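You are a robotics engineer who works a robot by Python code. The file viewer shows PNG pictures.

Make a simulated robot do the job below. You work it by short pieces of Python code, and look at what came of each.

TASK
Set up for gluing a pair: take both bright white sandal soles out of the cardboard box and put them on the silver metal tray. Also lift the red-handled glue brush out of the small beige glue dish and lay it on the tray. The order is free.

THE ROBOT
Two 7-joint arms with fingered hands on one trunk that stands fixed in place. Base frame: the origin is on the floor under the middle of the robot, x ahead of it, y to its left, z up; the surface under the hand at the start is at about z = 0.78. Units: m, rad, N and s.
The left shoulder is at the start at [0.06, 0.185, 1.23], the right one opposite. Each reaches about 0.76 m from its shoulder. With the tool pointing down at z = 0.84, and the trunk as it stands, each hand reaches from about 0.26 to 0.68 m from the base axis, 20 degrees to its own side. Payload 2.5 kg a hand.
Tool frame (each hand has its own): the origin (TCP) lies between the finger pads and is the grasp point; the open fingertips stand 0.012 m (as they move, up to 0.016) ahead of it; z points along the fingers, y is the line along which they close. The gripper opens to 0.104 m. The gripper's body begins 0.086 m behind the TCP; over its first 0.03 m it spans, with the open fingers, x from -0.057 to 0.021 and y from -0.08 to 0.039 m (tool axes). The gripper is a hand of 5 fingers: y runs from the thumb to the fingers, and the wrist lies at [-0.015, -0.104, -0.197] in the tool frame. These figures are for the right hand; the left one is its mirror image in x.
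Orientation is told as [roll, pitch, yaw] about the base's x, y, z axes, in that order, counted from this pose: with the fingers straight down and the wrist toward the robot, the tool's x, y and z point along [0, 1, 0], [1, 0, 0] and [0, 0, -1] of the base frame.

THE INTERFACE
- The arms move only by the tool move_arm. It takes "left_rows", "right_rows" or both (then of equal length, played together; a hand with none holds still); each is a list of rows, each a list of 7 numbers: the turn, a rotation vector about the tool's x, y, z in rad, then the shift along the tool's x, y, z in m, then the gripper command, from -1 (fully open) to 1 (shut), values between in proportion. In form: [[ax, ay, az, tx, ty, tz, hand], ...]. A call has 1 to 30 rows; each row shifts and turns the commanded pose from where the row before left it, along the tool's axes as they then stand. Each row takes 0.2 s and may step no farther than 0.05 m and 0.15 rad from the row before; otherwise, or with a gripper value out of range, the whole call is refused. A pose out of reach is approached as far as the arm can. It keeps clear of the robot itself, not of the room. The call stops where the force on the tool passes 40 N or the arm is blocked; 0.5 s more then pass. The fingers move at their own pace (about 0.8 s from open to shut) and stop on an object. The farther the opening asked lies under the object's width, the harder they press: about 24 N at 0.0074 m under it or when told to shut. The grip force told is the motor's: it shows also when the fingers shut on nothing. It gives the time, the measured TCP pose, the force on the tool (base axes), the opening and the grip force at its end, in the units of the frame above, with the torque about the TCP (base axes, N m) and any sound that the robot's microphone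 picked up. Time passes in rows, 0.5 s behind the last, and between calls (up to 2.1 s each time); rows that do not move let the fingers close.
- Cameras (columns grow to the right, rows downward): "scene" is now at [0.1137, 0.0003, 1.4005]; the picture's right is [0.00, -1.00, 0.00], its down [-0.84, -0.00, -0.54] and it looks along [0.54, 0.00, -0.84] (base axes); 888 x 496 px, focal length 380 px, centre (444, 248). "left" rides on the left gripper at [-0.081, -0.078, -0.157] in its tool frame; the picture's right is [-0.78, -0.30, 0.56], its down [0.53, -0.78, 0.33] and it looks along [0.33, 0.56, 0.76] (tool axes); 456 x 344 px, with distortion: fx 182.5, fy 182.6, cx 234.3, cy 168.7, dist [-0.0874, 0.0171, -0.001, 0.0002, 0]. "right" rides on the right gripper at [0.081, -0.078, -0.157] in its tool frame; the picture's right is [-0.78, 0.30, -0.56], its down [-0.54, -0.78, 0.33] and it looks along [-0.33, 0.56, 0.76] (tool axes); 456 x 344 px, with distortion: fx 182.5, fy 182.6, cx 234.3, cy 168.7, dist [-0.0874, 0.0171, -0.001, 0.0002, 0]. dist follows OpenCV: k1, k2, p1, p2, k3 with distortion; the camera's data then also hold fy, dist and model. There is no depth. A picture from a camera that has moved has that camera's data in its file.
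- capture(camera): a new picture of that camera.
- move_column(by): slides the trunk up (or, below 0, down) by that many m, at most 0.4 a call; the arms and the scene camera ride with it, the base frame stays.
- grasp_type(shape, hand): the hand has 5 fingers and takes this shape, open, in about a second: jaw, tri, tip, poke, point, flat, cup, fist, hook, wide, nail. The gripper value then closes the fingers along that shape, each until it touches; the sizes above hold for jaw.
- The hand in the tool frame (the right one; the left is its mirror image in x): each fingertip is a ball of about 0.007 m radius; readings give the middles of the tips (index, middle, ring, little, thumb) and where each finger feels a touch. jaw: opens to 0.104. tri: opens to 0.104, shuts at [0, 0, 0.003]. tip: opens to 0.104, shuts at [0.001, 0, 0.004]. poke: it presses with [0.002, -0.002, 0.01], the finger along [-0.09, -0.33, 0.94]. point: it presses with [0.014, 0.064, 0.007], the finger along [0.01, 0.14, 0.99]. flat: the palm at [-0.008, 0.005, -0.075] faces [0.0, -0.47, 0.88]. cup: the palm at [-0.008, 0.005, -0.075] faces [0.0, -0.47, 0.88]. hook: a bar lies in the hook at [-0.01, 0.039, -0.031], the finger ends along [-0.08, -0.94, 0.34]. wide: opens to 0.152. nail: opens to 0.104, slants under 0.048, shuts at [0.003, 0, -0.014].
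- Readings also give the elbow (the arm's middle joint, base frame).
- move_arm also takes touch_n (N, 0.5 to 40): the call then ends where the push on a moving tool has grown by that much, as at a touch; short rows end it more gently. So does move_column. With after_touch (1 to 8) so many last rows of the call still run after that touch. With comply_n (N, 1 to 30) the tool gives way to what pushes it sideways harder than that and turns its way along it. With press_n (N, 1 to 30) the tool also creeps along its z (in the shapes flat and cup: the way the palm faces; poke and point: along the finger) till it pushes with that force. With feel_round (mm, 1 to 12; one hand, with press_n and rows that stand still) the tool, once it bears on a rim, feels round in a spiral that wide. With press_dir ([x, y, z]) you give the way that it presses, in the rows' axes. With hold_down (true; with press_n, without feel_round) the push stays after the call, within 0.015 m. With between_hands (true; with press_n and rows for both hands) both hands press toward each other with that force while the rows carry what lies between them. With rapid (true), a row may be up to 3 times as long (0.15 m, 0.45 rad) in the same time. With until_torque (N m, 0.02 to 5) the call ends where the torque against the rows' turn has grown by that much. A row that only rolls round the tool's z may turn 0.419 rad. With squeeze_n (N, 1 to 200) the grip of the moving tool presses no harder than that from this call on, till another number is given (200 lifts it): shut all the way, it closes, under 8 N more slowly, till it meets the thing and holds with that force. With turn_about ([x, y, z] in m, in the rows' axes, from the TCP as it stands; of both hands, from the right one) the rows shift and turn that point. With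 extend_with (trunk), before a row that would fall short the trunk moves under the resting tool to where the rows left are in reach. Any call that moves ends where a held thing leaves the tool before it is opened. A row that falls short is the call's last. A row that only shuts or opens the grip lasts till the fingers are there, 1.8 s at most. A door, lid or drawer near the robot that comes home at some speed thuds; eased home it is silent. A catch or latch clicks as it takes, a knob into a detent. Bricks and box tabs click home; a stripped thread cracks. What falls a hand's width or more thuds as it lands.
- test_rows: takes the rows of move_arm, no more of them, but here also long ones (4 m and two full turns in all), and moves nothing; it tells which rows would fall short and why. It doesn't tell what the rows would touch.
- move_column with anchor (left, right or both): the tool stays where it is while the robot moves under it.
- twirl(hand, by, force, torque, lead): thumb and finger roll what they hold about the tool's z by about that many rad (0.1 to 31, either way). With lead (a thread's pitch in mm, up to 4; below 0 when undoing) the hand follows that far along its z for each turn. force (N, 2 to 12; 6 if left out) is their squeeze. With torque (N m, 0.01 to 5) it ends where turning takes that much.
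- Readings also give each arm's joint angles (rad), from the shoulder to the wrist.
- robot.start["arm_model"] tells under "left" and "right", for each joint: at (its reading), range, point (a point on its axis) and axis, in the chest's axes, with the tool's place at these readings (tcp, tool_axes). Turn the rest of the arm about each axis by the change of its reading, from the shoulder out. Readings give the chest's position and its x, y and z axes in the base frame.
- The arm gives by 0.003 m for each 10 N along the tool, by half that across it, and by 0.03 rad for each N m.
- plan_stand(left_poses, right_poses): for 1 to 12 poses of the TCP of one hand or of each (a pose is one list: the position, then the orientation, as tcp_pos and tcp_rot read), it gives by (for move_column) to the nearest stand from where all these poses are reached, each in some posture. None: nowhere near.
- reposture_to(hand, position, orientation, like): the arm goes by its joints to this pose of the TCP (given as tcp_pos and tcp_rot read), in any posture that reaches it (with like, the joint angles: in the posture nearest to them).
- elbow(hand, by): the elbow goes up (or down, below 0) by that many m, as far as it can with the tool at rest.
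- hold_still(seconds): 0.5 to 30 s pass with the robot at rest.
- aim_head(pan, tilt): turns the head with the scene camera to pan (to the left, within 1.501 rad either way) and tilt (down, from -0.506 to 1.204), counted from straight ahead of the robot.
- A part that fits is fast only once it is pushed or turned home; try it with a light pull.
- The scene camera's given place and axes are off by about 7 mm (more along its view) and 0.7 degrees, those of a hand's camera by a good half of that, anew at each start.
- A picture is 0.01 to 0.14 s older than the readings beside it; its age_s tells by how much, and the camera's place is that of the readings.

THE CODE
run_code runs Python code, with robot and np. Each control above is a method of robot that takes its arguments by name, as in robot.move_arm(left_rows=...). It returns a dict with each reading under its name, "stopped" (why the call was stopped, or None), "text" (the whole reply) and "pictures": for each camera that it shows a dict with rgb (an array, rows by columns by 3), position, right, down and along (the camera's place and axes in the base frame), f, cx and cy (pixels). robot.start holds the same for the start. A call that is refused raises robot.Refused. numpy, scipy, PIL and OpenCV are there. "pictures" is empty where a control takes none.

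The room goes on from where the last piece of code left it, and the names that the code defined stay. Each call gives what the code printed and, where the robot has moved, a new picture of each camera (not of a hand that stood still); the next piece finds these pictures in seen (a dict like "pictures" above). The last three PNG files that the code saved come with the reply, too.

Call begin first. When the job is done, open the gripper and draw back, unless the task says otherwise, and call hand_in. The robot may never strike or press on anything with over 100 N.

Request:
begin()

```text
The code runs in /workdir/runs/start0.
clock: 0.0
left_tcp_pos: [0.4338, 0.3082, 1.0746]
left_tcp_rot: [0.0, 0.001, 0.0]
left_force: [0.2, 0.8, 0.2]
left_moment: [-0.01, 0.01, 0.01]
left_opening: 0.1038
left_gripper_force: 0.0
left_shape: jaw
left_fingertips: [[-0.0066, 0.0586, 0.0026], [0.0107, 0.059, 0.0042], [0.0285, 0.0602, -0.0001], [0.043, 0.057, -0.0186], [0.0002, -0.0588, 0.0017]]
left_joint angles: [0.487, 0.855, 0.087, 2.072, 0.89, -1.803, 0.326]
left_elbow: [0.1631, 0.3883, 1.0819]
right_tcp_pos: [0.4873, -0.1445, 1.1411]
right_tcp_rot: [0.0, 0.0, -0.001]
right_force: [0.1, -0.5, 0.0]
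right_moment: [0.0, 0.0, -0.01]
right_opening: 0.1038
right_gripper_force: 0.0
right_shape: jaw
right_fingertips: [[0.0056, 0.0582, 0.003], [-0.011, 0.0584, 0.0042], [-0.0284, 0.0589, 0.0003], [-0.0423, 0.0565, -0.0192], [-0.0004, -0.059, 0.002]]
right_joint angles: [1.422, 0.744, -0.965, 1.892, -2.1, 1.738, -2.215]
right_elbow: [0.2672, -0.3529, 1.2092]
trunk travel left (down, up): [-0.625, 0.315]
chest position: [0.0, 0.0004, 1.2294]
chest axes: [[1.0, 0.0, 0.0], [0.0, 1.0, 0.0], [0.0, 0.0, 1.0]]
head pan, tilt: [0.003, 1.005]
at 0 s; pictures: scene, right, left
```

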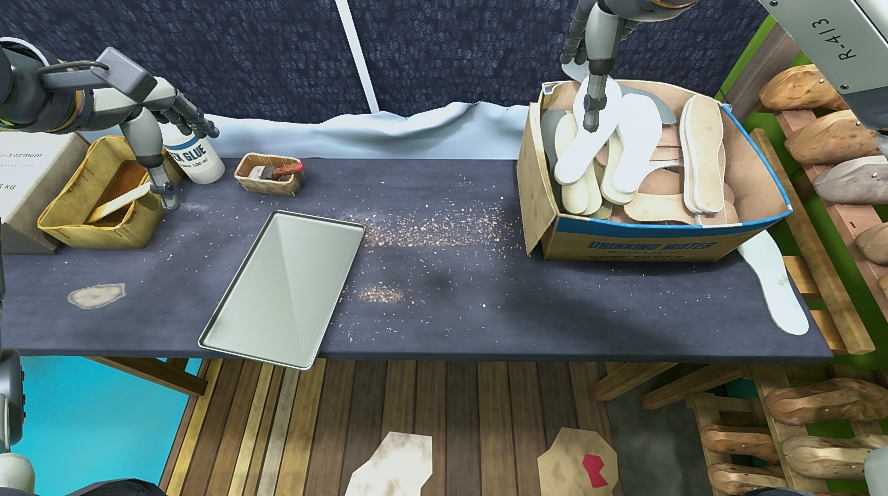

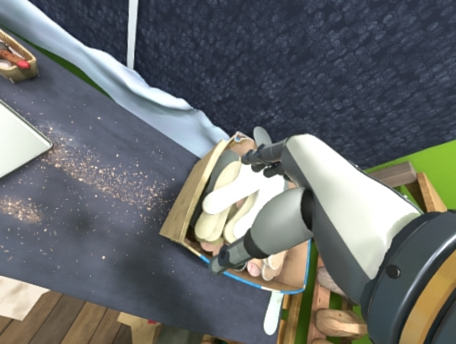

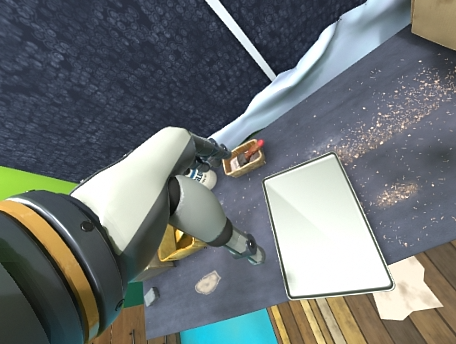

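```python
from PIL import Image
import cv2
print(robot.start.keys())
P=robot.start['pictures']
for k,v in P.items():
    print(k,{a:b for a,b in v.items() if a!='rgb'})
def crop(p,box,s,name):
    im=Image.fromarray(p['rgb']).crop(box)
    im=im.resize((int(im.width*s),int(im.height*s)),Image.BICUBIC); im.save(name)
crop(P['scene'],(500,50,820,290),4,'a.png')
crop(P['scene'],(150,110,390,390),4,'b.png')
print(robot.start['arm_model'])
```

```text
dict_keys(['stopped', 'text', 'clock', 'left_tcp_pos', 'left_tcp_rot', 'left_force', 'left_moment', 'left_opening', 'left_gripper_force', 'left_shape', 'left_fingertips', 'left_joint angles', 'left_elbow', 'right_tcp_pos', 'right_tcp_rot', 'right_force', 'right_moment', 'right_opening', 'right_gripper_force', 'right_shape', 'right_fingertips', 'right_joint angles', 'right_elbow', 'trunk travel left (down, up)', 'chest position', 'chest axes', 'head pan, tilt', 'pictures', 'arm_model'])
scene {'position': array([1.1370e-01, 3.0000e-04, 1.4005e+00]), 'right': array([ 0.0039, -1.    ,  0.    ]), 'down': array([-0.8443, -0.0033, -0.5358]), 'along': array([ 0.5358,  0.0021, -0.8443]), 'f': 380.1, 'cx': 444.0, 'cy': 248.0, 'age_s': 0.045}
right {'position': array([ 0.4102, -0.0647,  1.2963]), 'right': array([ 0.2959, -0.7759,  0.5571]), 'down': array([-0.7767, -0.535 , -0.3325]), 'along': array([ 0.5561, -0.3343, -0.761 ]), 'f': 182.5, 'cx': 234.3, 'cy': 168.7, 'fy': 182.6, 'dist': array([-0.0874,  0.0171, -0.001 ,  0.0002,  0.    ]), 'model': 'radial', 'age_s': 0.027}
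left {'position': array([0.355 , 0.2265, 1.2303]), 'right': array([-0.2966, -0.7764, -0.5562]), 'down': array([-0.7759,  0.5354, -0.3336]), 'along': array([ 0.5567,  0.3325, -0.7613]), 'f': 182.5, 'cx': 234.3, 'cy': 168.7, 'fy': 182.6, 'dist': array([-0.0874,  0.0171, -0.001 ,  0.0002,  0.    ]), 'model': 'radial', 'age_s': 0.033}
{'left': {'at': [0.48695, 0.85486, 0.08674, 2.07153, 0.88925, -1.80258, 0.32673], 'range': [[-1.15192, 2.96706], [-0.40143, 2.56563], [-2.56563, 2.56563], [0.03491, 2.51327], [-2.86234, 2.86234], [-2.00713, 2.00713], [-3.00197, 3.00197]], 'point': [[0.06, 0.1262, 0.0], [0.06, 0.185, 0.0], [0.0849, 0.2461, -0.047], [0.1599, 0.3898, -0.1461], [0.2232, 0.3776, -0.0899], [0.329, 0.3224, 0.0406], [0.3621, 0.3224, -0.0033]], 'axis': [[0.0, -1.0, 0.0], [0.8837, 0.0, 0.468], [-0.3071, -0.7545, 0.58], [0.4283, -0.6539, -0.6237], [-0.598, 0.3123, -0.7381], [-0.2563, -0.9471, -0.1931], [-0.6018, 0.0, 0.7987]], 'slides': [False, False, False, False, False, False, False], 'tcp': [0.4334, 0.3074, -0.1566], 'tool_axes': [[-0.0001, 1.0, 0.0], [1.0, 0.0001, 0.0], [0.0, 0.0, -1.0]]}, 'right': {'at': [1.42192, 0.74299, -0.96569, 1.89264, -2.1005, 1.73905, -2.21465], 'range': [[-1.15192, 2.96706], [-0.40143, 2.56563], [-2.56563, 2.56563], [0.03491, 2.51327], [-2.86234, 2.86234], [-2.00713, 2.00713], [-3.00197, 3.00197]], 'point': [[0.06, -0.1262, 0.0], [0.06, -0.185, 0.0], [0.119, -0.2398, -0.0089], [0.2694, -0.3555, -0.0199], [0.3181, -0.2989, 0.0218], [0.3838, -0.1595, 0.1084], [0.4169, -0.1595, 0.0645]], 'axis': [[0.0, -1.0, 0.0], [-0.1484, 0.0, -0.9889], [0.7283, -0.6765, -0.1093], [-0.2585, -0.4189, 0.8704], [0.3716, 0.7886, 0.4899], [-0.6389, 0.6001, -0.4814], [0.6019, 0.0001, -0.7986]], 'slides': [False, False, False, False, False, False, False], 'tcp': [0.4882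, -0.1445, -0.0888], 'tool_axes': [[-0.0003, 1.0, 0.0], [1.0, 0.0003, 0.0001], [0.0001, 0.0, -1.0]]}}
at 0 s; pictures: a.png, b.png
```

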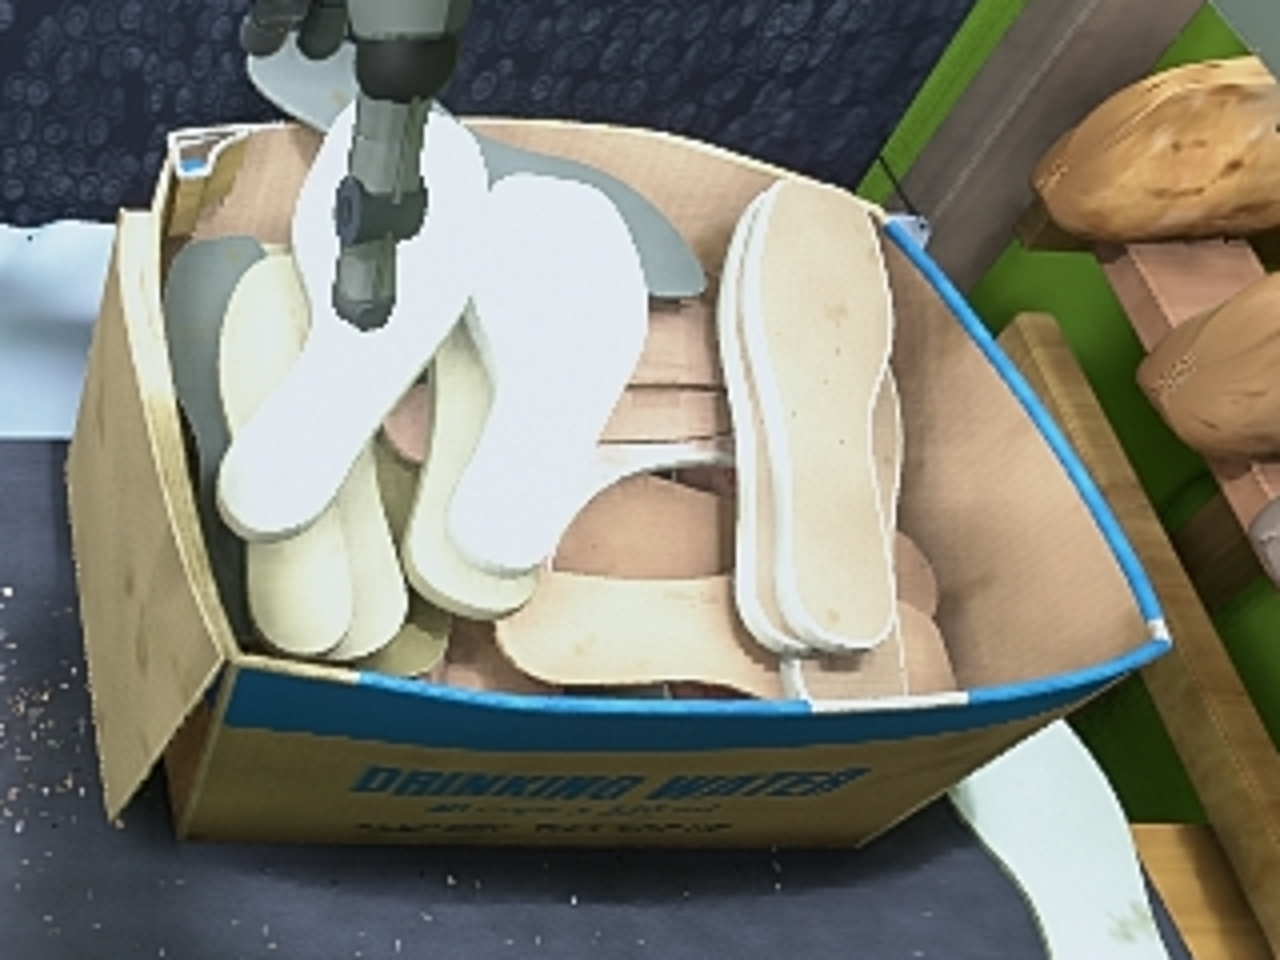

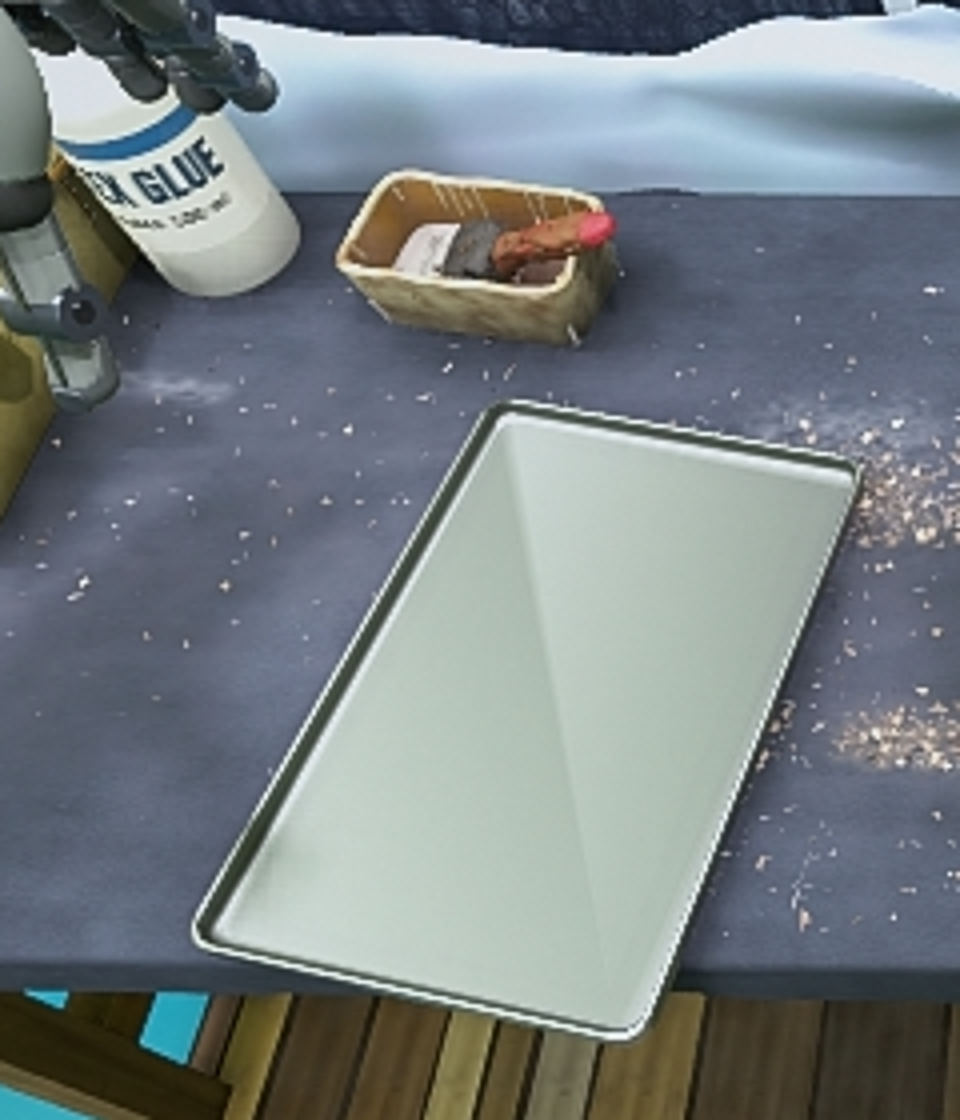

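```python
from scipy.spatial.transform import Rotation as Rot
np.set_printoptions(precision=4,suppress=True,linewidth=150)
R0=np.array([[0,1,0],[1,0,0],[0,0,-1.]]).T
def Rof(rpy): return Rot.from_euler('xyz',rpy).as_matrix()@R0
def rpyof(R): return Rot.from_matrix(R@R0.T).as_euler('xyz')
def Kof(p): return np.array([[p['f'],0,p['cx']],[0,p.get('fy',p['f']),p['cy']],[0,0,1.]])
def ray(p,uv):
    d=p.get('dist',None)
    if d is None: x=(uv[0]-p['cx'])/p['f']; y=(uv[1]-p['cy'])/p['f']
    else:
        x,y=cv2.undistortPointsIter(np.array([[uv]],float),Kof(p),np.array(d),None,None,(3,100,1e-9))[0,0]
    v=np.array(p['along'])+x*np.array(p['right'])+y*np.array(p['down'])
    return np.array(p['position']),v/np.linalg.norm(v)
def onz(p,uv,z):
    o,v=ray(p,uv); return o+v*(z-o[2])/v[2]
def proj(p,X):
    X=np.atleast_2d(X)-np.array(p['position'])
    C=np.stack([X@p['right'],X@p['down'],X@p['along']],1)
    d=p.get('dist',np.zeros(5))
    return cv2.projectPoints(C,np.zeros(3),np.zeros(3),Kof(p),np.array(d,float))[0][:,0]
def tri(obs):
    A=np.zeros((3,3));b=np.zeros(3)
    for p,uv in obs:
        o,v=ray(p,uv);M=np.eye(3)-np.outer(v,v);A+=M;b+=M@o
    X=np.linalg.solve(A,b)
    return X,[np.round(proj(p,X)[0]-uv,1) for p,uv in obs]
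S0=P['scene'];L0=P['left'];Rr0=P['right']
for uv in [(274,211),(366,226),(309,369),(199,345)]: print(onz(S0,uv,0.795))
for uv in [(30,355),(444,357),(830,358),(444,160)]: print('table',onz(S0,uv,0.78))
for uv in [(545,260),(714,262)]: print('box',onz(S0,uv,0.78))
print(tri([(S0,(274,211)),(L0,(263,180))]))
print(tri([(S0,(366,226)),(L0,(335,152)),(Rr0,(52,146))]))
print(tri([(S0,(309,369)),(L0,(394,289))]))
print(tri([(S0,(199,345)),(L0,(288,299))]))
print('brush tip',tri([(S0,(299,167)),(L0,(260,143)),(Rr0,(24,66))]))
print('heel1',tri([(S0,(567,181)),(Rr0,(209,206))]))
print('heel2',tri([(S0,(623,190)),(Rr0,(231,235))]))
print('corner',tri([(S0,(558,214)),(Rr0,(185,240))]))
crop(Rr0,(150,110,330,320),5,'a.png')
crop(L0,(190,110,310,220),8,'b.png')
```

```text
[0.5847 0.344  0.795 ]
[0.5484 0.1548 0.795 ]
[0.2722 0.2128 0.795 ]
[0.3099 0.3989 0.795 ]
table [0.2969 0.6802 0.78  ]
table [0.2963 0.001  0.78  ]
table [ 0.2971 -0.6295  0.78  ]
table [0.7437 0.0028 0.78  ]
box [ 0.4813 -0.1897  0.78  ]
box [ 0.4781 -0.5084  0.78  ]
(array([0.593 , 0.3511, 0.7834]), [array([-0.3,  0.3]), array([ 0.1, -0.3])])
(array([0.5443, 0.1571, 0.7954]), [array([-1.5,  1.6]), array([ 2.2, -0.1]), array([ 1.2, -2.3])])
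(array([0.2724, 0.2171, 0.7885]), [array([-1.4,  0.9]), array([ 0.5, -1.4])])
(array([0.3118, 0.4089, 0.7855]), [array([-2.5,  0.7]), array([ 1.1, -1.3])])
brush tip (array([0.6501, 0.2927, 0.849 ]), [array([-1.4,  1.1]), array([2.2, 0.4]), array([ 0.8, -3. ])])
heel1 (array([ 0.561 , -0.2082,  0.9114]), [array([-0.5,  0.1]), array([0.3, 0.2])])
heel2 (array([ 0.5174, -0.2788,  0.9364]), [array([-3.4,  0.9]), array([2.1, 0.8])])
corner (array([ 0.4658, -0.1739,  0.9432]), [array([ 2.2, -0.2]), array([-1.5, -0.8])])
at 0 s; pictures: a.png, b.png
```

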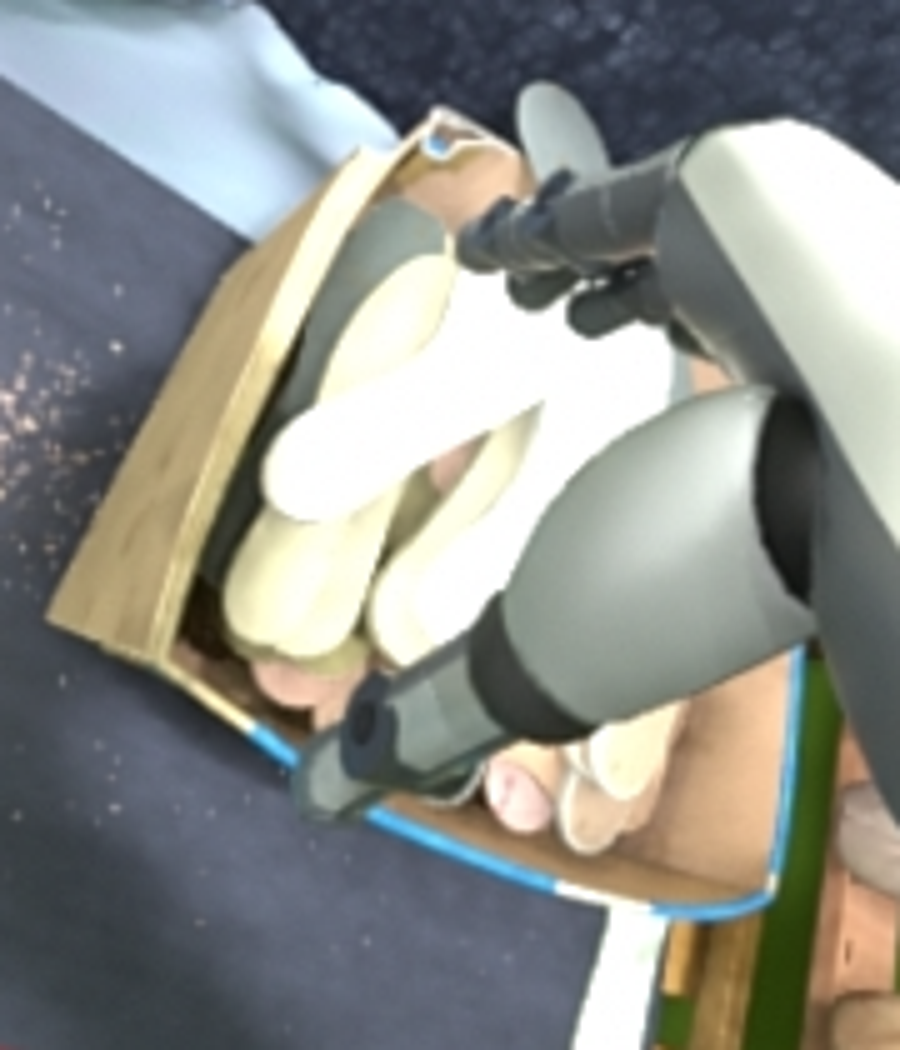

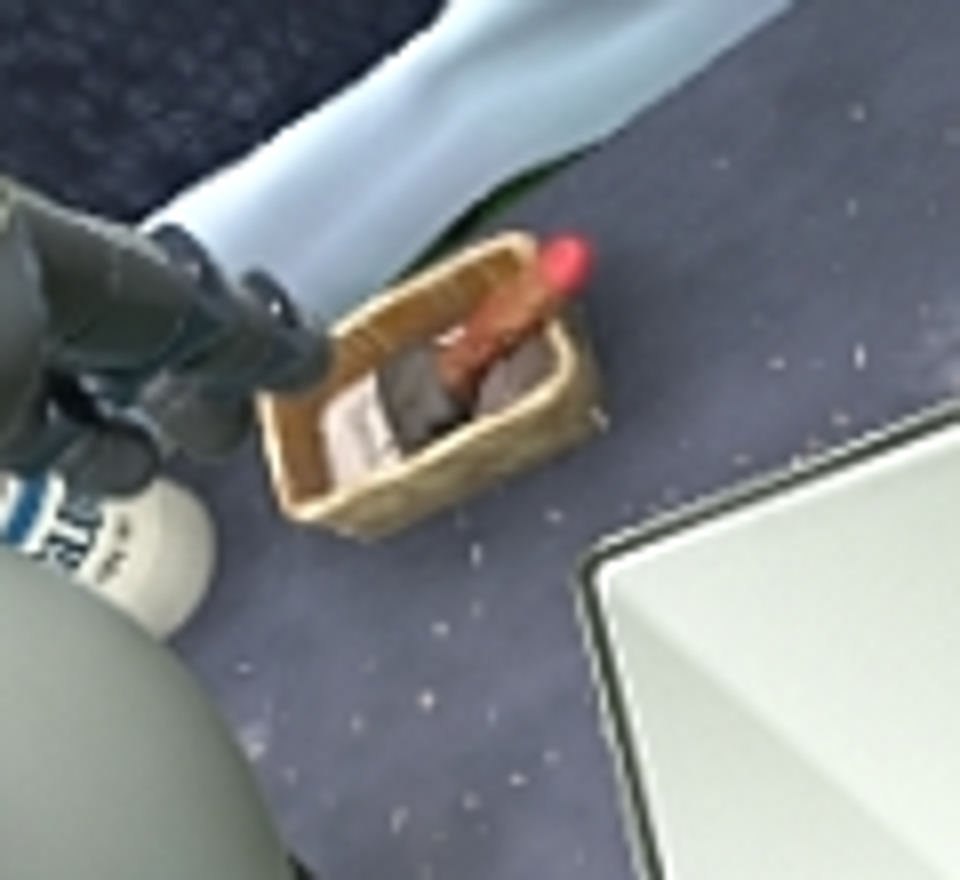

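```python
state={'r':robot.start}
grip={'left':-1.0,'right':-1.0}
def upd(r):
    state['r']=r; return r
def pose(h):
    r=state['r']; return np.array(r[h+'_tcp_pos']),Rof(r[h+'_tcp_rot'])
def mkrows(p0,Ra,p1,Rb,g,step=0.04,astep=0.12,nmin=1):
    rv=Rot.from_matrix(Ra.T@Rb).as_rotvec()
    n=max(nmin,int(np.ceil(np.linalg.norm(p1-p0)/step)),int(np.ceil(np.linalg.norm(rv)/astep)))
    rows=[];R=Ra.copy()
    for i in range(n):
        rows.append(list(rv/n)+list(R.T@((p1-p0)/n))+[g])
        R=R@Rot.from_rotvec(rv/n).as_matrix()
    return [[float(x) for x in r] for r in rows]
def show(r,h):
    print(h,'t',r['clock'],'pos',r[h+'_tcp_pos'],'rot',r[h+'_tcp_rot'],'F',r[h+'_force'],'M',r[h+'_moment'],'open',r[h+'_opening'],'gf',r[h+'_gripper_force'],'stop',r['stopped'])
def goto(h,p=None,R=None,g=None,step=0.04,astep=0.12,extra=0,nmin=1,**kw):
    p0,Ra=pose(h)
    p=p0 if p is None else np.array(p,float)
    R=Ra if R is None else (Rof(R) if np.ndim(R)==1 else R)
    if g is not None: grip[h]=g
    rows=mkrows(p0,Ra,p,R,grip[h],step,astep,nmin)+[[0,0,0,0,0,0,grip[h]]]*extra
    while rows:
        r=upd(robot.move_arm(**{h+'_rows':rows[:30]},**kw)); rows=rows[30:]
        if r['stopped']: break
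    show(r,h); return r
def test(h,p,R,frm=None):
    p0,Ra=pose(h) if frm is None else frm
    R=Rof(R) if np.ndim(R)==1 else R
    t=robot.test_rows(**{h+'_rows':mkrows(p0,Ra,np.array(p,float),R,grip[h],0.05,0.15)})
    print(t['text'])
r=goto('right',[0.45,-0.05,1.13],[0,0,-0.5])
print(r['text'])
```

```text
right t 1.5 pos [0.4505, -0.0498, 1.1294] rot [-0.002, -0.007, -0.501] F [0.1, -0.8, -1.3] M [0.0, 0.01, 0.0] open 0.1038 gf 0.1 stop None
clock: 1.5
left_tcp_pos: [0.4339, 0.308, 1.0747]
left_tcp_rot: [0.0, 0.001, 0.0]
left_force: [0.7, -0.9, 0.7]
left_moment: [0.0, 0.01, 0.03]
left_opening: 0.1038
left_gripper_force: 0.1
left_shape: jaw
left_fingertips: [[-0.0066, 0.0586, 0.0026], [0.0107, 0.059, 0.0042], [0.0285, 0.0602, -0.0001], [0.043, 0.057, -0.0186], [0.0002, -0.0588, 0.0017]]
left_joint angles: [0.49, 0.855, 0.086, 2.072, 0.892, -1.805, 0.328]
left_elbow: [0.1631, 0.3883, 1.0819]
right_tcp_pos: [0.4505, -0.0498, 1.1294]
right_tcp_rot: [-0.002, -0.007, -0.501]
right_force: [0.1, -0.8, -1.3]
right_moment: [0.0, 0.01, 0.0]
right_opening: 0.1038
right_gripper_force: 0.1
right_shape: jaw
right_fingertips: [[0.0056, 0.0582, 0.003], [-0.011, 0.0584, 0.0042], [-0.0284, 0.0589, 0.0003], [-0.0423, 0.0565, -0.0192], [-0.0004, -0.059, 0.002]]
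right_joint angles: [1.689, 0.367, -1.346, 1.848, -2.039, 2.018, -1.349]
right_elbow: [0.3178, -0.2625, 1.2653]
right joints allow a turn about the tool's z of: [1.745, -1.396]
trunk travel left (down, up): [-0.625, 0.315]
chest position: [0.0006, -0.0005, 1.2284]
chest axes: [[1.0, 0.0, -0.0001], [0.0, 1.0, 0.0001], [0.0001, -0.0001, 1.0]]
head pan, tilt: [0.003, 1.005]
at 2 s; pictures: scene, right
```

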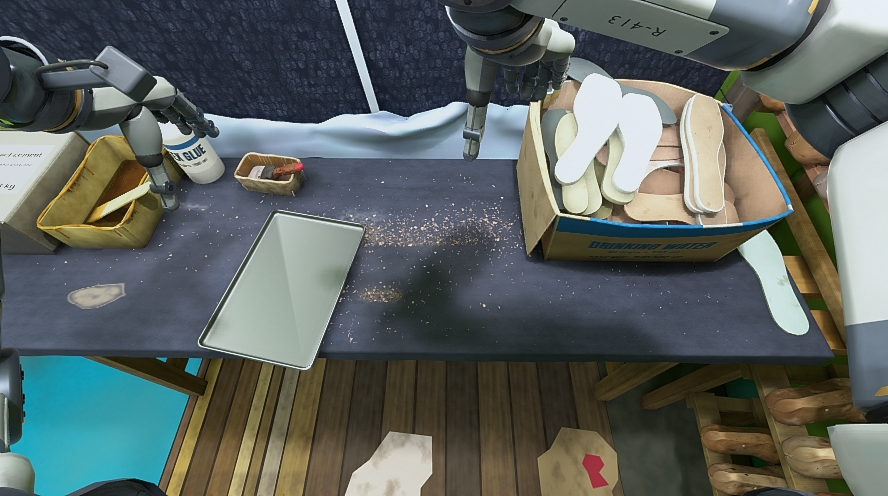

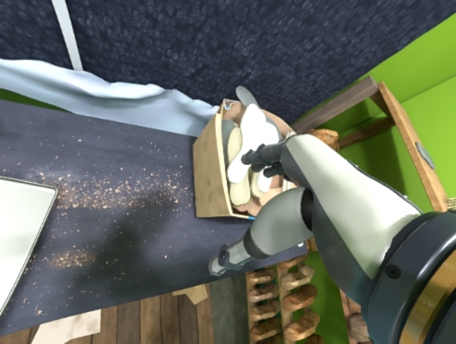

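```python
S1=seen['scene'];Rr1=seen['right']
crop(S1,(530,50,700,230),6,'a.png')
r=goto('right',[0.50,-0.36,1.11],[0,0,-0.5])
Rr2=robot.capture(camera='right')['pictures']['right']
crop(Rr2,(40,20,280,260),4,'b.png')
```

```text
right t 3.7 pos [0.5007, -0.36, 1.1115] rot [0.0, 0.008, -0.495] F [-0.1, 0.3, 0.4] M [-0.02, 0.0, 0.03] open 0.1038 gf 0.0 stop None
at 4 s; pictures: scene, right, a.png, b.png
```

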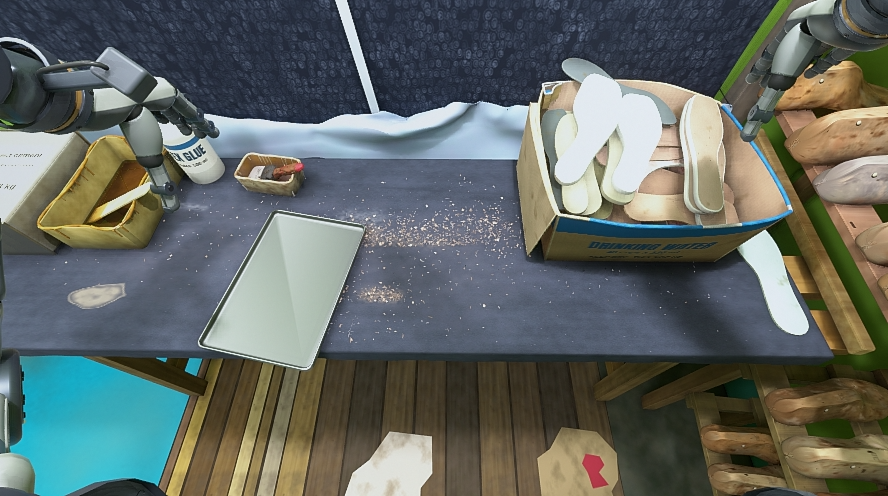

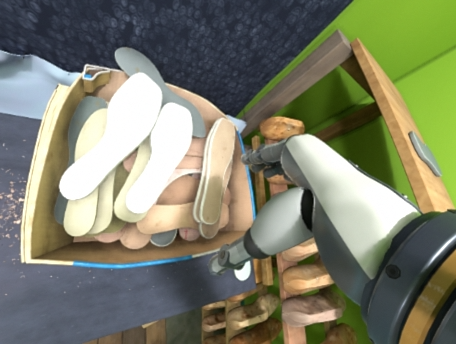

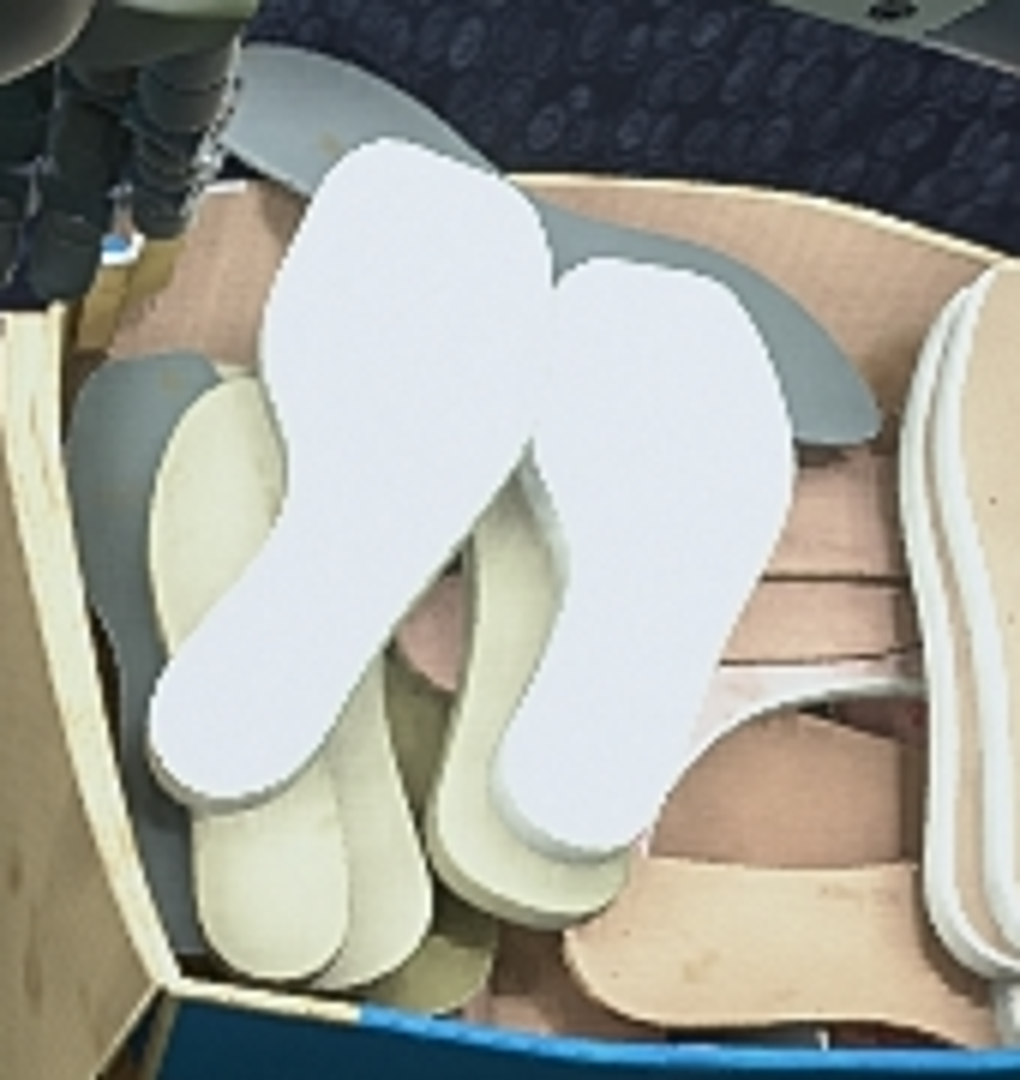

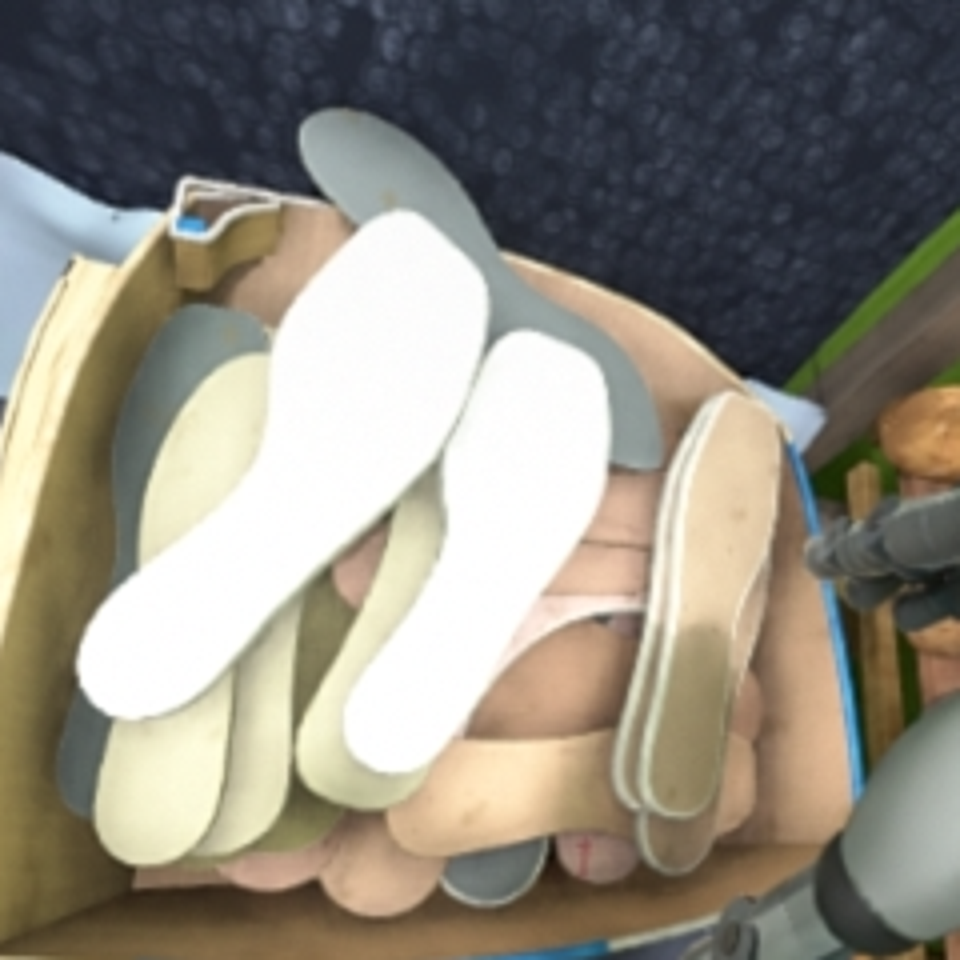

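```python
S2=seen['scene']
r=goto('right',[0.60,-0.38,1.08],[0,0,-0.3])
Rr3=robot.capture(camera='right')['pictures']['right']
crop(Rr3,(0,60,280,340),4,'a.png')
r=goto('right',[0.46,-0.27,1.05],[0,0,-0.7])
Rr4=robot.capture(camera='right')['pictures']['right']
crop(Rr4,(40,0,300,260),4,'b.png')
```

```text
right t 5.0 pos [0.6009, -0.3784, 1.0775] rot [-0.003, -0.006, -0.305] F [0.7, -0.6, -0.1] M [0.01, -0.01, 0.0] open 0.1038 gf 0.0 stop None
right t 6.5 pos [0.4588, -0.273, 1.0511] rot [0.004, -0.002, -0.701] F [-0.9, -0.1, 0.3] M [0.03, 0.04, -0.01] open 0.1038 gf 0.1 stop None
at 6 s; pictures: scene, right, a.png, b.png
```

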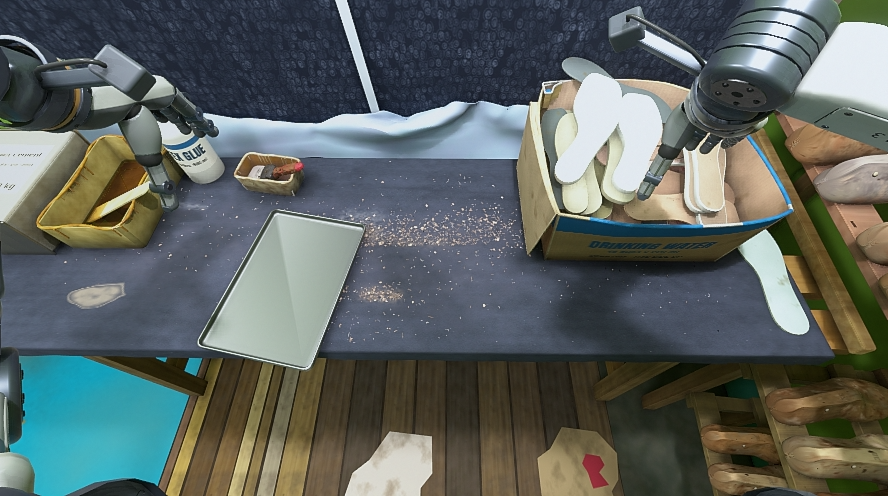

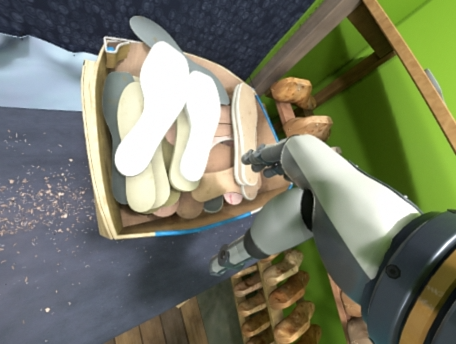

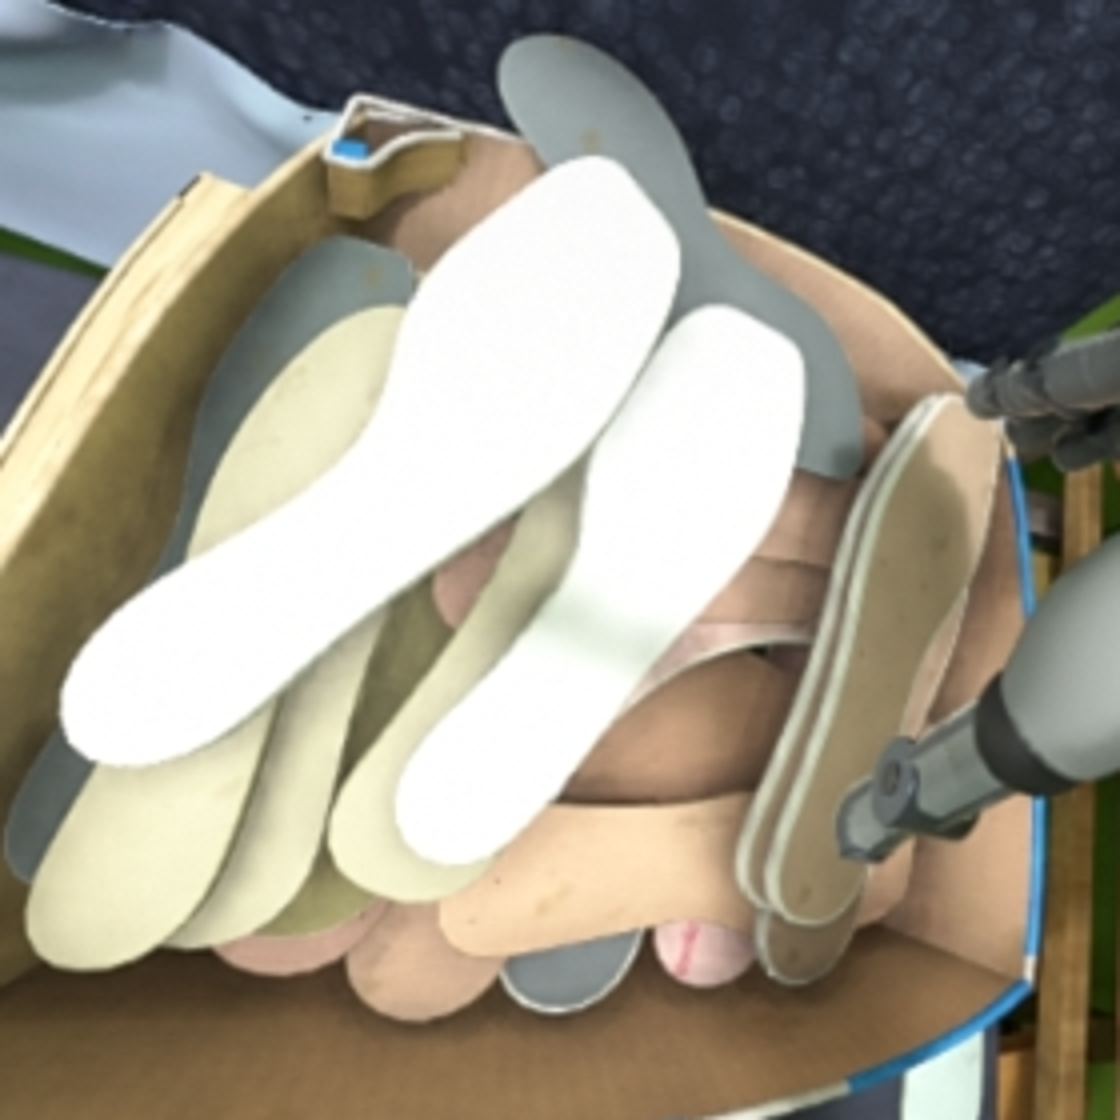

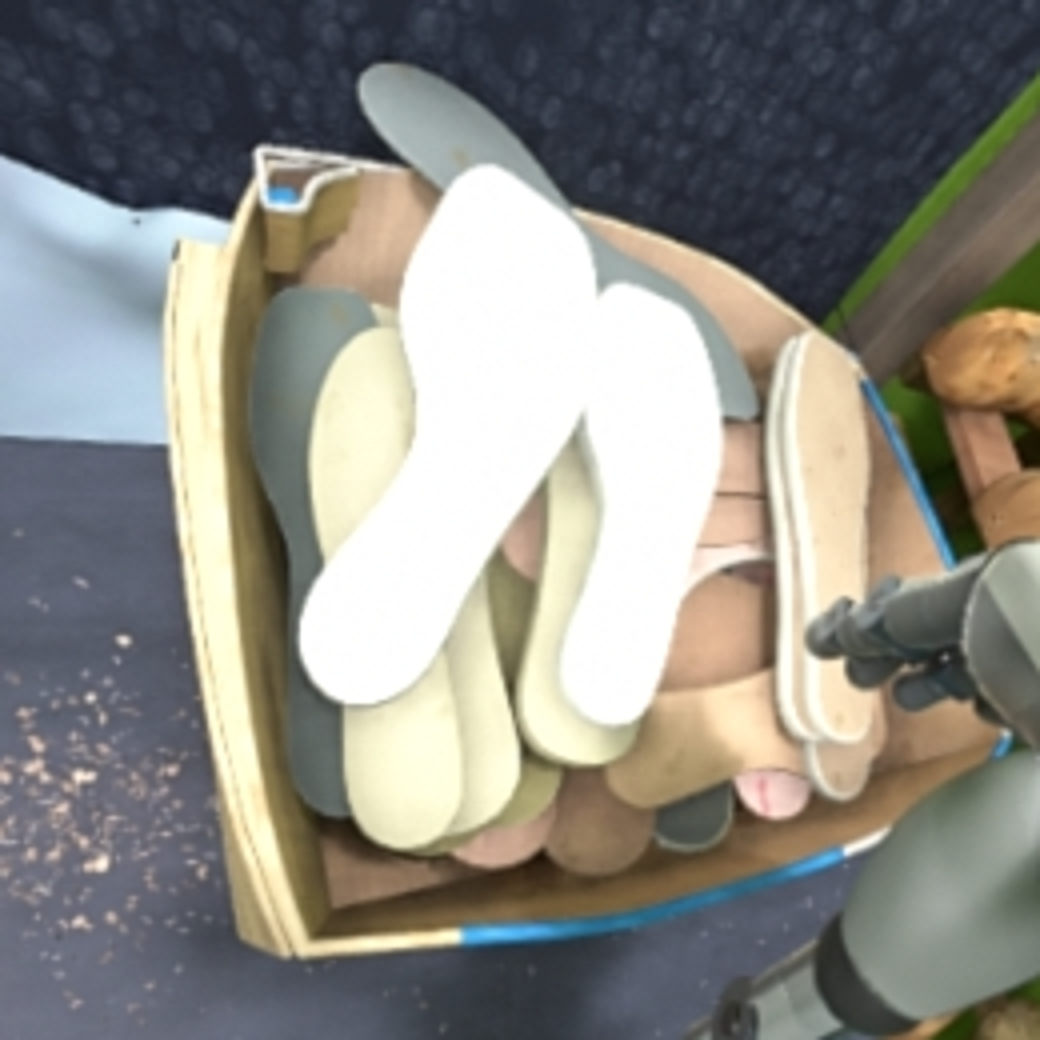

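```python
from scipy.optimize import least_squares
sift=cv2.SIFT_create(contrastThreshold=0.015)
def feats(p,s=3):
    g=cv2.cvtColor(p['rgb'],cv2.COLOR_RGB2GRAY); g=cv2.resize(g,None,fx=s,fy=s,interpolation=cv2.INTER_CUBIC)
    k,d=sift.detectAndCompute(g,None)
    return (np.array([x.pt for x in k])+0.5)/s-0.5,d
views={'S2':S2,'R0':Rr0,'R1':Rr1,'R2':Rr2,'R3':Rr3,'R4':Rr4,'L0':L0}
Fe={k:feats(v,2 if k[0]=='S' else 3) for k,v in views.items()}
def match(a,b,thr=4):
    m=cv2.BFMatcher().knnMatch(Fe[a][1],Fe[b][1],k=2);out=[]
    for x,y in m:
        if x.distance<0.75*y.distance:
            ua,ub=Fe[a][0][x.queryIdx],Fe[b][0][x.trainIdx]
            if np.linalg.norm(ua-ub)<2: continue
            X,e=tri([(views[a],ua),(views[b],ub)])
            if np.abs(e).max()<thr and 0.2<X[0]<1.2 and -0.1<X[2]<1.1 and abs(X[1])<1.2: out.append((a,ua,b,ub,X))
    return out
import itertools
M=[]
for a,b in itertools.combinations(views,2):
    m=match(a,b);M+=m;print(a,b,len(m))
```

```text
S2 R0 112
S2 R1 92
S2 R2 40
S2 R3 41
S2 R4 68
S2 L0 122
R0 R1 364
R0 R2 10
R0 R3 14
R0 R4 24
R0 L0 15
R1 R2 17
R1 R3 9
R1 R4 21
R1 L0 19
R2 R3 310
R2 R4 179
R2 L0 2
R3 R4 116
R3 L0 1
R4 L0 0
at 6 s; pictures: none, as the robot has not moved
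```

```python
def camof(k): return {'S':0,'R':1,'L':2}[k[0]]
def corr(p,x):
    A=np.stack([p['right'],p['down'],p['along']],1)
    U,_,Vt=np.linalg.svd(A);A=U@Vt
    q=dict(p); q['position']=np.array(p['position'])+A@x[3:6]
    A=A@Rot.from_rotvec(x[:3]).as_matrix()
    q['right'],q['down'],q['along']=A.T; return q
def normpt(p,uv):
    o,v=ray(p,uv); return np.array([v@p['right'],v@p['down'],v@p['along']])
def ba(M,views):
    G={}
    for a,ua,b,ub,X in M: G.setdefault((a,b),[]).append((normpt(views[a],ua),normpt(views[b],ub),X))
    G={k:(np.array([x[0] for x in v]),np.array([x[1] for x in v])) for k,v in G.items()}
    sig=np.array([0.008]*3+[.005,.005,.008]+([0.005]*3+[.003]*3)*2)
    def res(x,prior=True):
        V={k:corr(v,x[6*camof(k):6*camof(k)+6]) for k,v in views.items()};o=[]
        for (a,b),(na,nb) in G.items():
            Aa=np.stack([V[a][n] for n in('right','down','along')],0);Ab=np.stack([V[b][n] for n in('right','down','along')],0)
            va=na@Aa;vb=nb@Ab;t=V[b]['position']-V[a]['position'];t/=np.linalg.norm(t)
            ca=np.cross(t,va);cb=np.cross(t,vb)
            e=(ca*vb).sum(1)/np.sqrt((ca**2).sum(1)/V[b]['f']**2+(cb**2).sum(1)/V[a]['f']**2)
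            w=min(1,np.sqrt(30/len(e)))
            o.append(np.arcsinh(e/0.4)*w)
        if prior:o.append(x/sig)
        return np.concatenate(o)
    s=least_squares(res,np.zeros(18),x_scale=sig)
    print(np.median(np.abs(res(np.zeros(18),False))),np.median(np.abs(res(s.x,False))))
    print(s.x.reshape(3,6)); print(np.sqrt(np.diag(np.linalg.inv(s.jac.T@s.jac))).reshape(3,6))
    return s.x.reshape(3,6)
CX=ba(M,views)
def C(p,cam): return corr(p,CX[{'scene':0,'right':1,'left':2}[cam]])
V={k:corr(v,CX[camof(k)]) for k,v in views.items()}
zs=[]
for a,ua,b,ub,X in M:
    X,e=tri([(V[a],ua),(V[b],ub)])
    if 0.32<X[0]<0.7 and -0.15<X[1]<0.15 and abs(X[2]-0.78)<0.04: zs.append((a+b,X[2]))
for k in set(z[0] for z in zs): 
    z=[x[1] for x in zs if x[0]==k];print(k,len(z),np.median(z))
```

```text
0.24608984050327742 0.14792303571707577
[[-0.004  -0.0067 -0.01    0.0009 -0.0004 -0.0014]
 [ 0.0005 -0.0031 -0.0009 -0.0019 -0.0032  0.0009]
 [-0.0055  0.0046 -0.0066  0.0007  0.0041 -0.0018]]
[[0.0027 0.0017 0.0012 0.0015 0.0022 0.002 ]
 [0.0012 0.0012 0.0016 0.0014 0.0011 0.0017]
 [0.0032 0.0031 0.0018 0.0019 0.0016 0.0018]]
R0R1 63 0.7790623205826098
R0R4 1 0.7890415194658218
S2R4 12 0.7860314792207357
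S2R2 5 0.7842528833953106
S2R0 18 0.7831293229130076
R1R2 1 0.784536439935293
R2R4 20 0.7802531652320361
S2R1 11 0.7828981004816308
R1L0 5 0.7834352477101937
S2L0 13 0.7826845847696924
R0R2 1 0.7868684031537926
R0L0 7 0.7811271820824863
at 6 s; pictures: none, as the robot has not moved
```

```python
from scipy.spatial import cKDTree
def wmask(p,thr,s=4):
    im=cv2.resize(p['rgb'],None,fx=s,fy=s,interpolation=cv2.INTER_CUBIC).astype(float)
    return (im[...,2]>thr)&(im.min(2)>thr-8)
# polygons in crop coords: (view, origin, scale, polyA, polyB)
polys={'R2':((40,20),4,[(390,190),(500,270),(492,345),(470,385),(440,450),(400,520),(200,740),(60,720),(60,600),(240,440),(260,300)],[(495,345),(520,315),(630,360),(620,520),(545,590),(505,660),(430,790),(330,780),(330,690),(425,540),(443,455),(473,388)]),
'R3':((0,60),4,[(590,140),(700,240),(672,325),(630,390),(590,450),(400,620),(150,790),(40,740),(50,650),(340,420),(400,270)],[(676,326),(720,290),(820,340),(800,510),(700,625),(630,695),(490,880),(380,860),(385,770),(560,560),(592,455),(633,393)]),
'R4':((40,0),4,[(480,150),(600,230),(597,300),(590,380),(575,430),(480,600),(390,720),(290,690),(285,600),(390,450),(385,280)],[(600,295),(620,270),(710,300),(740,450),(700,540),(680,610),(640,740),(550,720),(550,660),(590,510),(580,425),(594,380)]),
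'S2':((530,50),6,[(380,120),(550,190),(553,290),(545,400),(520,470),(300,810),(140,810),(130,680),(270,500),(240,320)],[(556,285),(600,240),(740,270),(810,460),(730,650),(690,760),(640,870),(520,860),(480,760),(560,580),(528,450),(548,400)])}
cont={}
tiles=[]
for k,(o,s,pa,pb) in polys.items():
    p=views[k];m=wmask(p,235 if k[0]=='R' else 222)
    if k=='R3': m=wmask(p,205)
    vis=cv2.resize(p['rgb'],None,fx=4,fy=4,interpolation=cv2.INTER_CUBIC).copy()
    for n,pl in (('A',pa),('B',pb)):
        pm=np.zeros(m.shape,np.uint8);cv2.fillPoly(pm,[((np.array(pl)/s+o)*4).astype(np.int32)],1)
        mm=cv2.morphologyEx((m&(pm>0)).astype(np.uint8),cv2.MORPH_OPEN,np.ones((7,7),np.uint8))
        c=max(cv2.findContours(mm,cv2.RETR_EXTERNAL,cv2.CHAIN_APPROX_NONE)[0],key=len)
        cv2.drawContours(vis,[c],-1,(255,0,0) if n=='A' else (0,0,255),1)
        cont[k,n]=(c[:,0]+0.5)/4-0.5
    t=vis[o[1]*4:o[1]*4+int(1000*4/s),o[0]*4:o[0]*4+int(900*4/s)]
    tiles.append(cv2.resize(t,(630,700)))
Image.fromarray(np.vstack([np.hstack(tiles[:2]),np.hstack(tiles[2:])])).save('a.png')
def rays(p,uv):
    d=p.get('dist',np.zeros(5))
    xy=cv2.undistortPointsIter(np.array(uv,float)[:,None],Kof(p),np.array(d),None,None,(3,100,1e-9))[:,0]
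    return np.array(p['position']),p['along']+xy[:,:1]*p['right']+xy[:,1:]*p['down']
def onplane(o,v,x,c):
    n=np.array([-x[1],-x[2],1]);p0=np.array([c[0],c[1],x[0]])
    return o+v*(((p0-o)@n)/(v@n))[:,None]
fit={}
for n,c in (('A',(0.62,-0.25)),('B',(0.60,-0.33))):
    RY={k:rays(V[k],cont[k,n]) for k in polys}
    def res(x):
        Q={k:onplane(*RY[k],x,c) for k in RY};o=[]
        for a,b in itertools.permutations(Q,2):
            o.append(cKDTree(Q[b]).query(Q[a][::12])[0])
        return np.concatenate(o)
    s=least_squares(res,[0.94,0.1,0],loss='soft_l1',f_scale=0.001,x_scale=[.01,.1,.1],diff_step=1e-3)
    print(n,s.x,np.median(res(s.x)));fit[n]=(s.x,c,{k:onplane(*RY[k],s.x,c) for k in RY})
import matplotlib; matplotlib.use('Agg'); import matplotlib.pyplot as plt
plt.figure(figsize=(9,9))
for n in fit:
    for k,Q in fit[n][2].items(): plt.plot(Q[:,1],Q[:,0],lw=.7,label=n+k)
plt.gca().invert_xaxis();plt.axis('equal');plt.grid();plt.legend();plt.savefig('b.png')
```

```text
A [ 0.9486  0.1083 -0.1481] 0.0006745968714311653
B [0.9397 0.1107 0.0915] 0.0008963978714713328
Traceback (most recent call last):
  File "code8", line 43, in <module>
    import matplotlib; matplotlib.use('Agg'); import matplotlib.pyplot as plt
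    ^^^^^^^^^^^^^^^^^
ModuleNotFoundError: No module named 'matplotlib'
at 6 s; pictures: a.png
```

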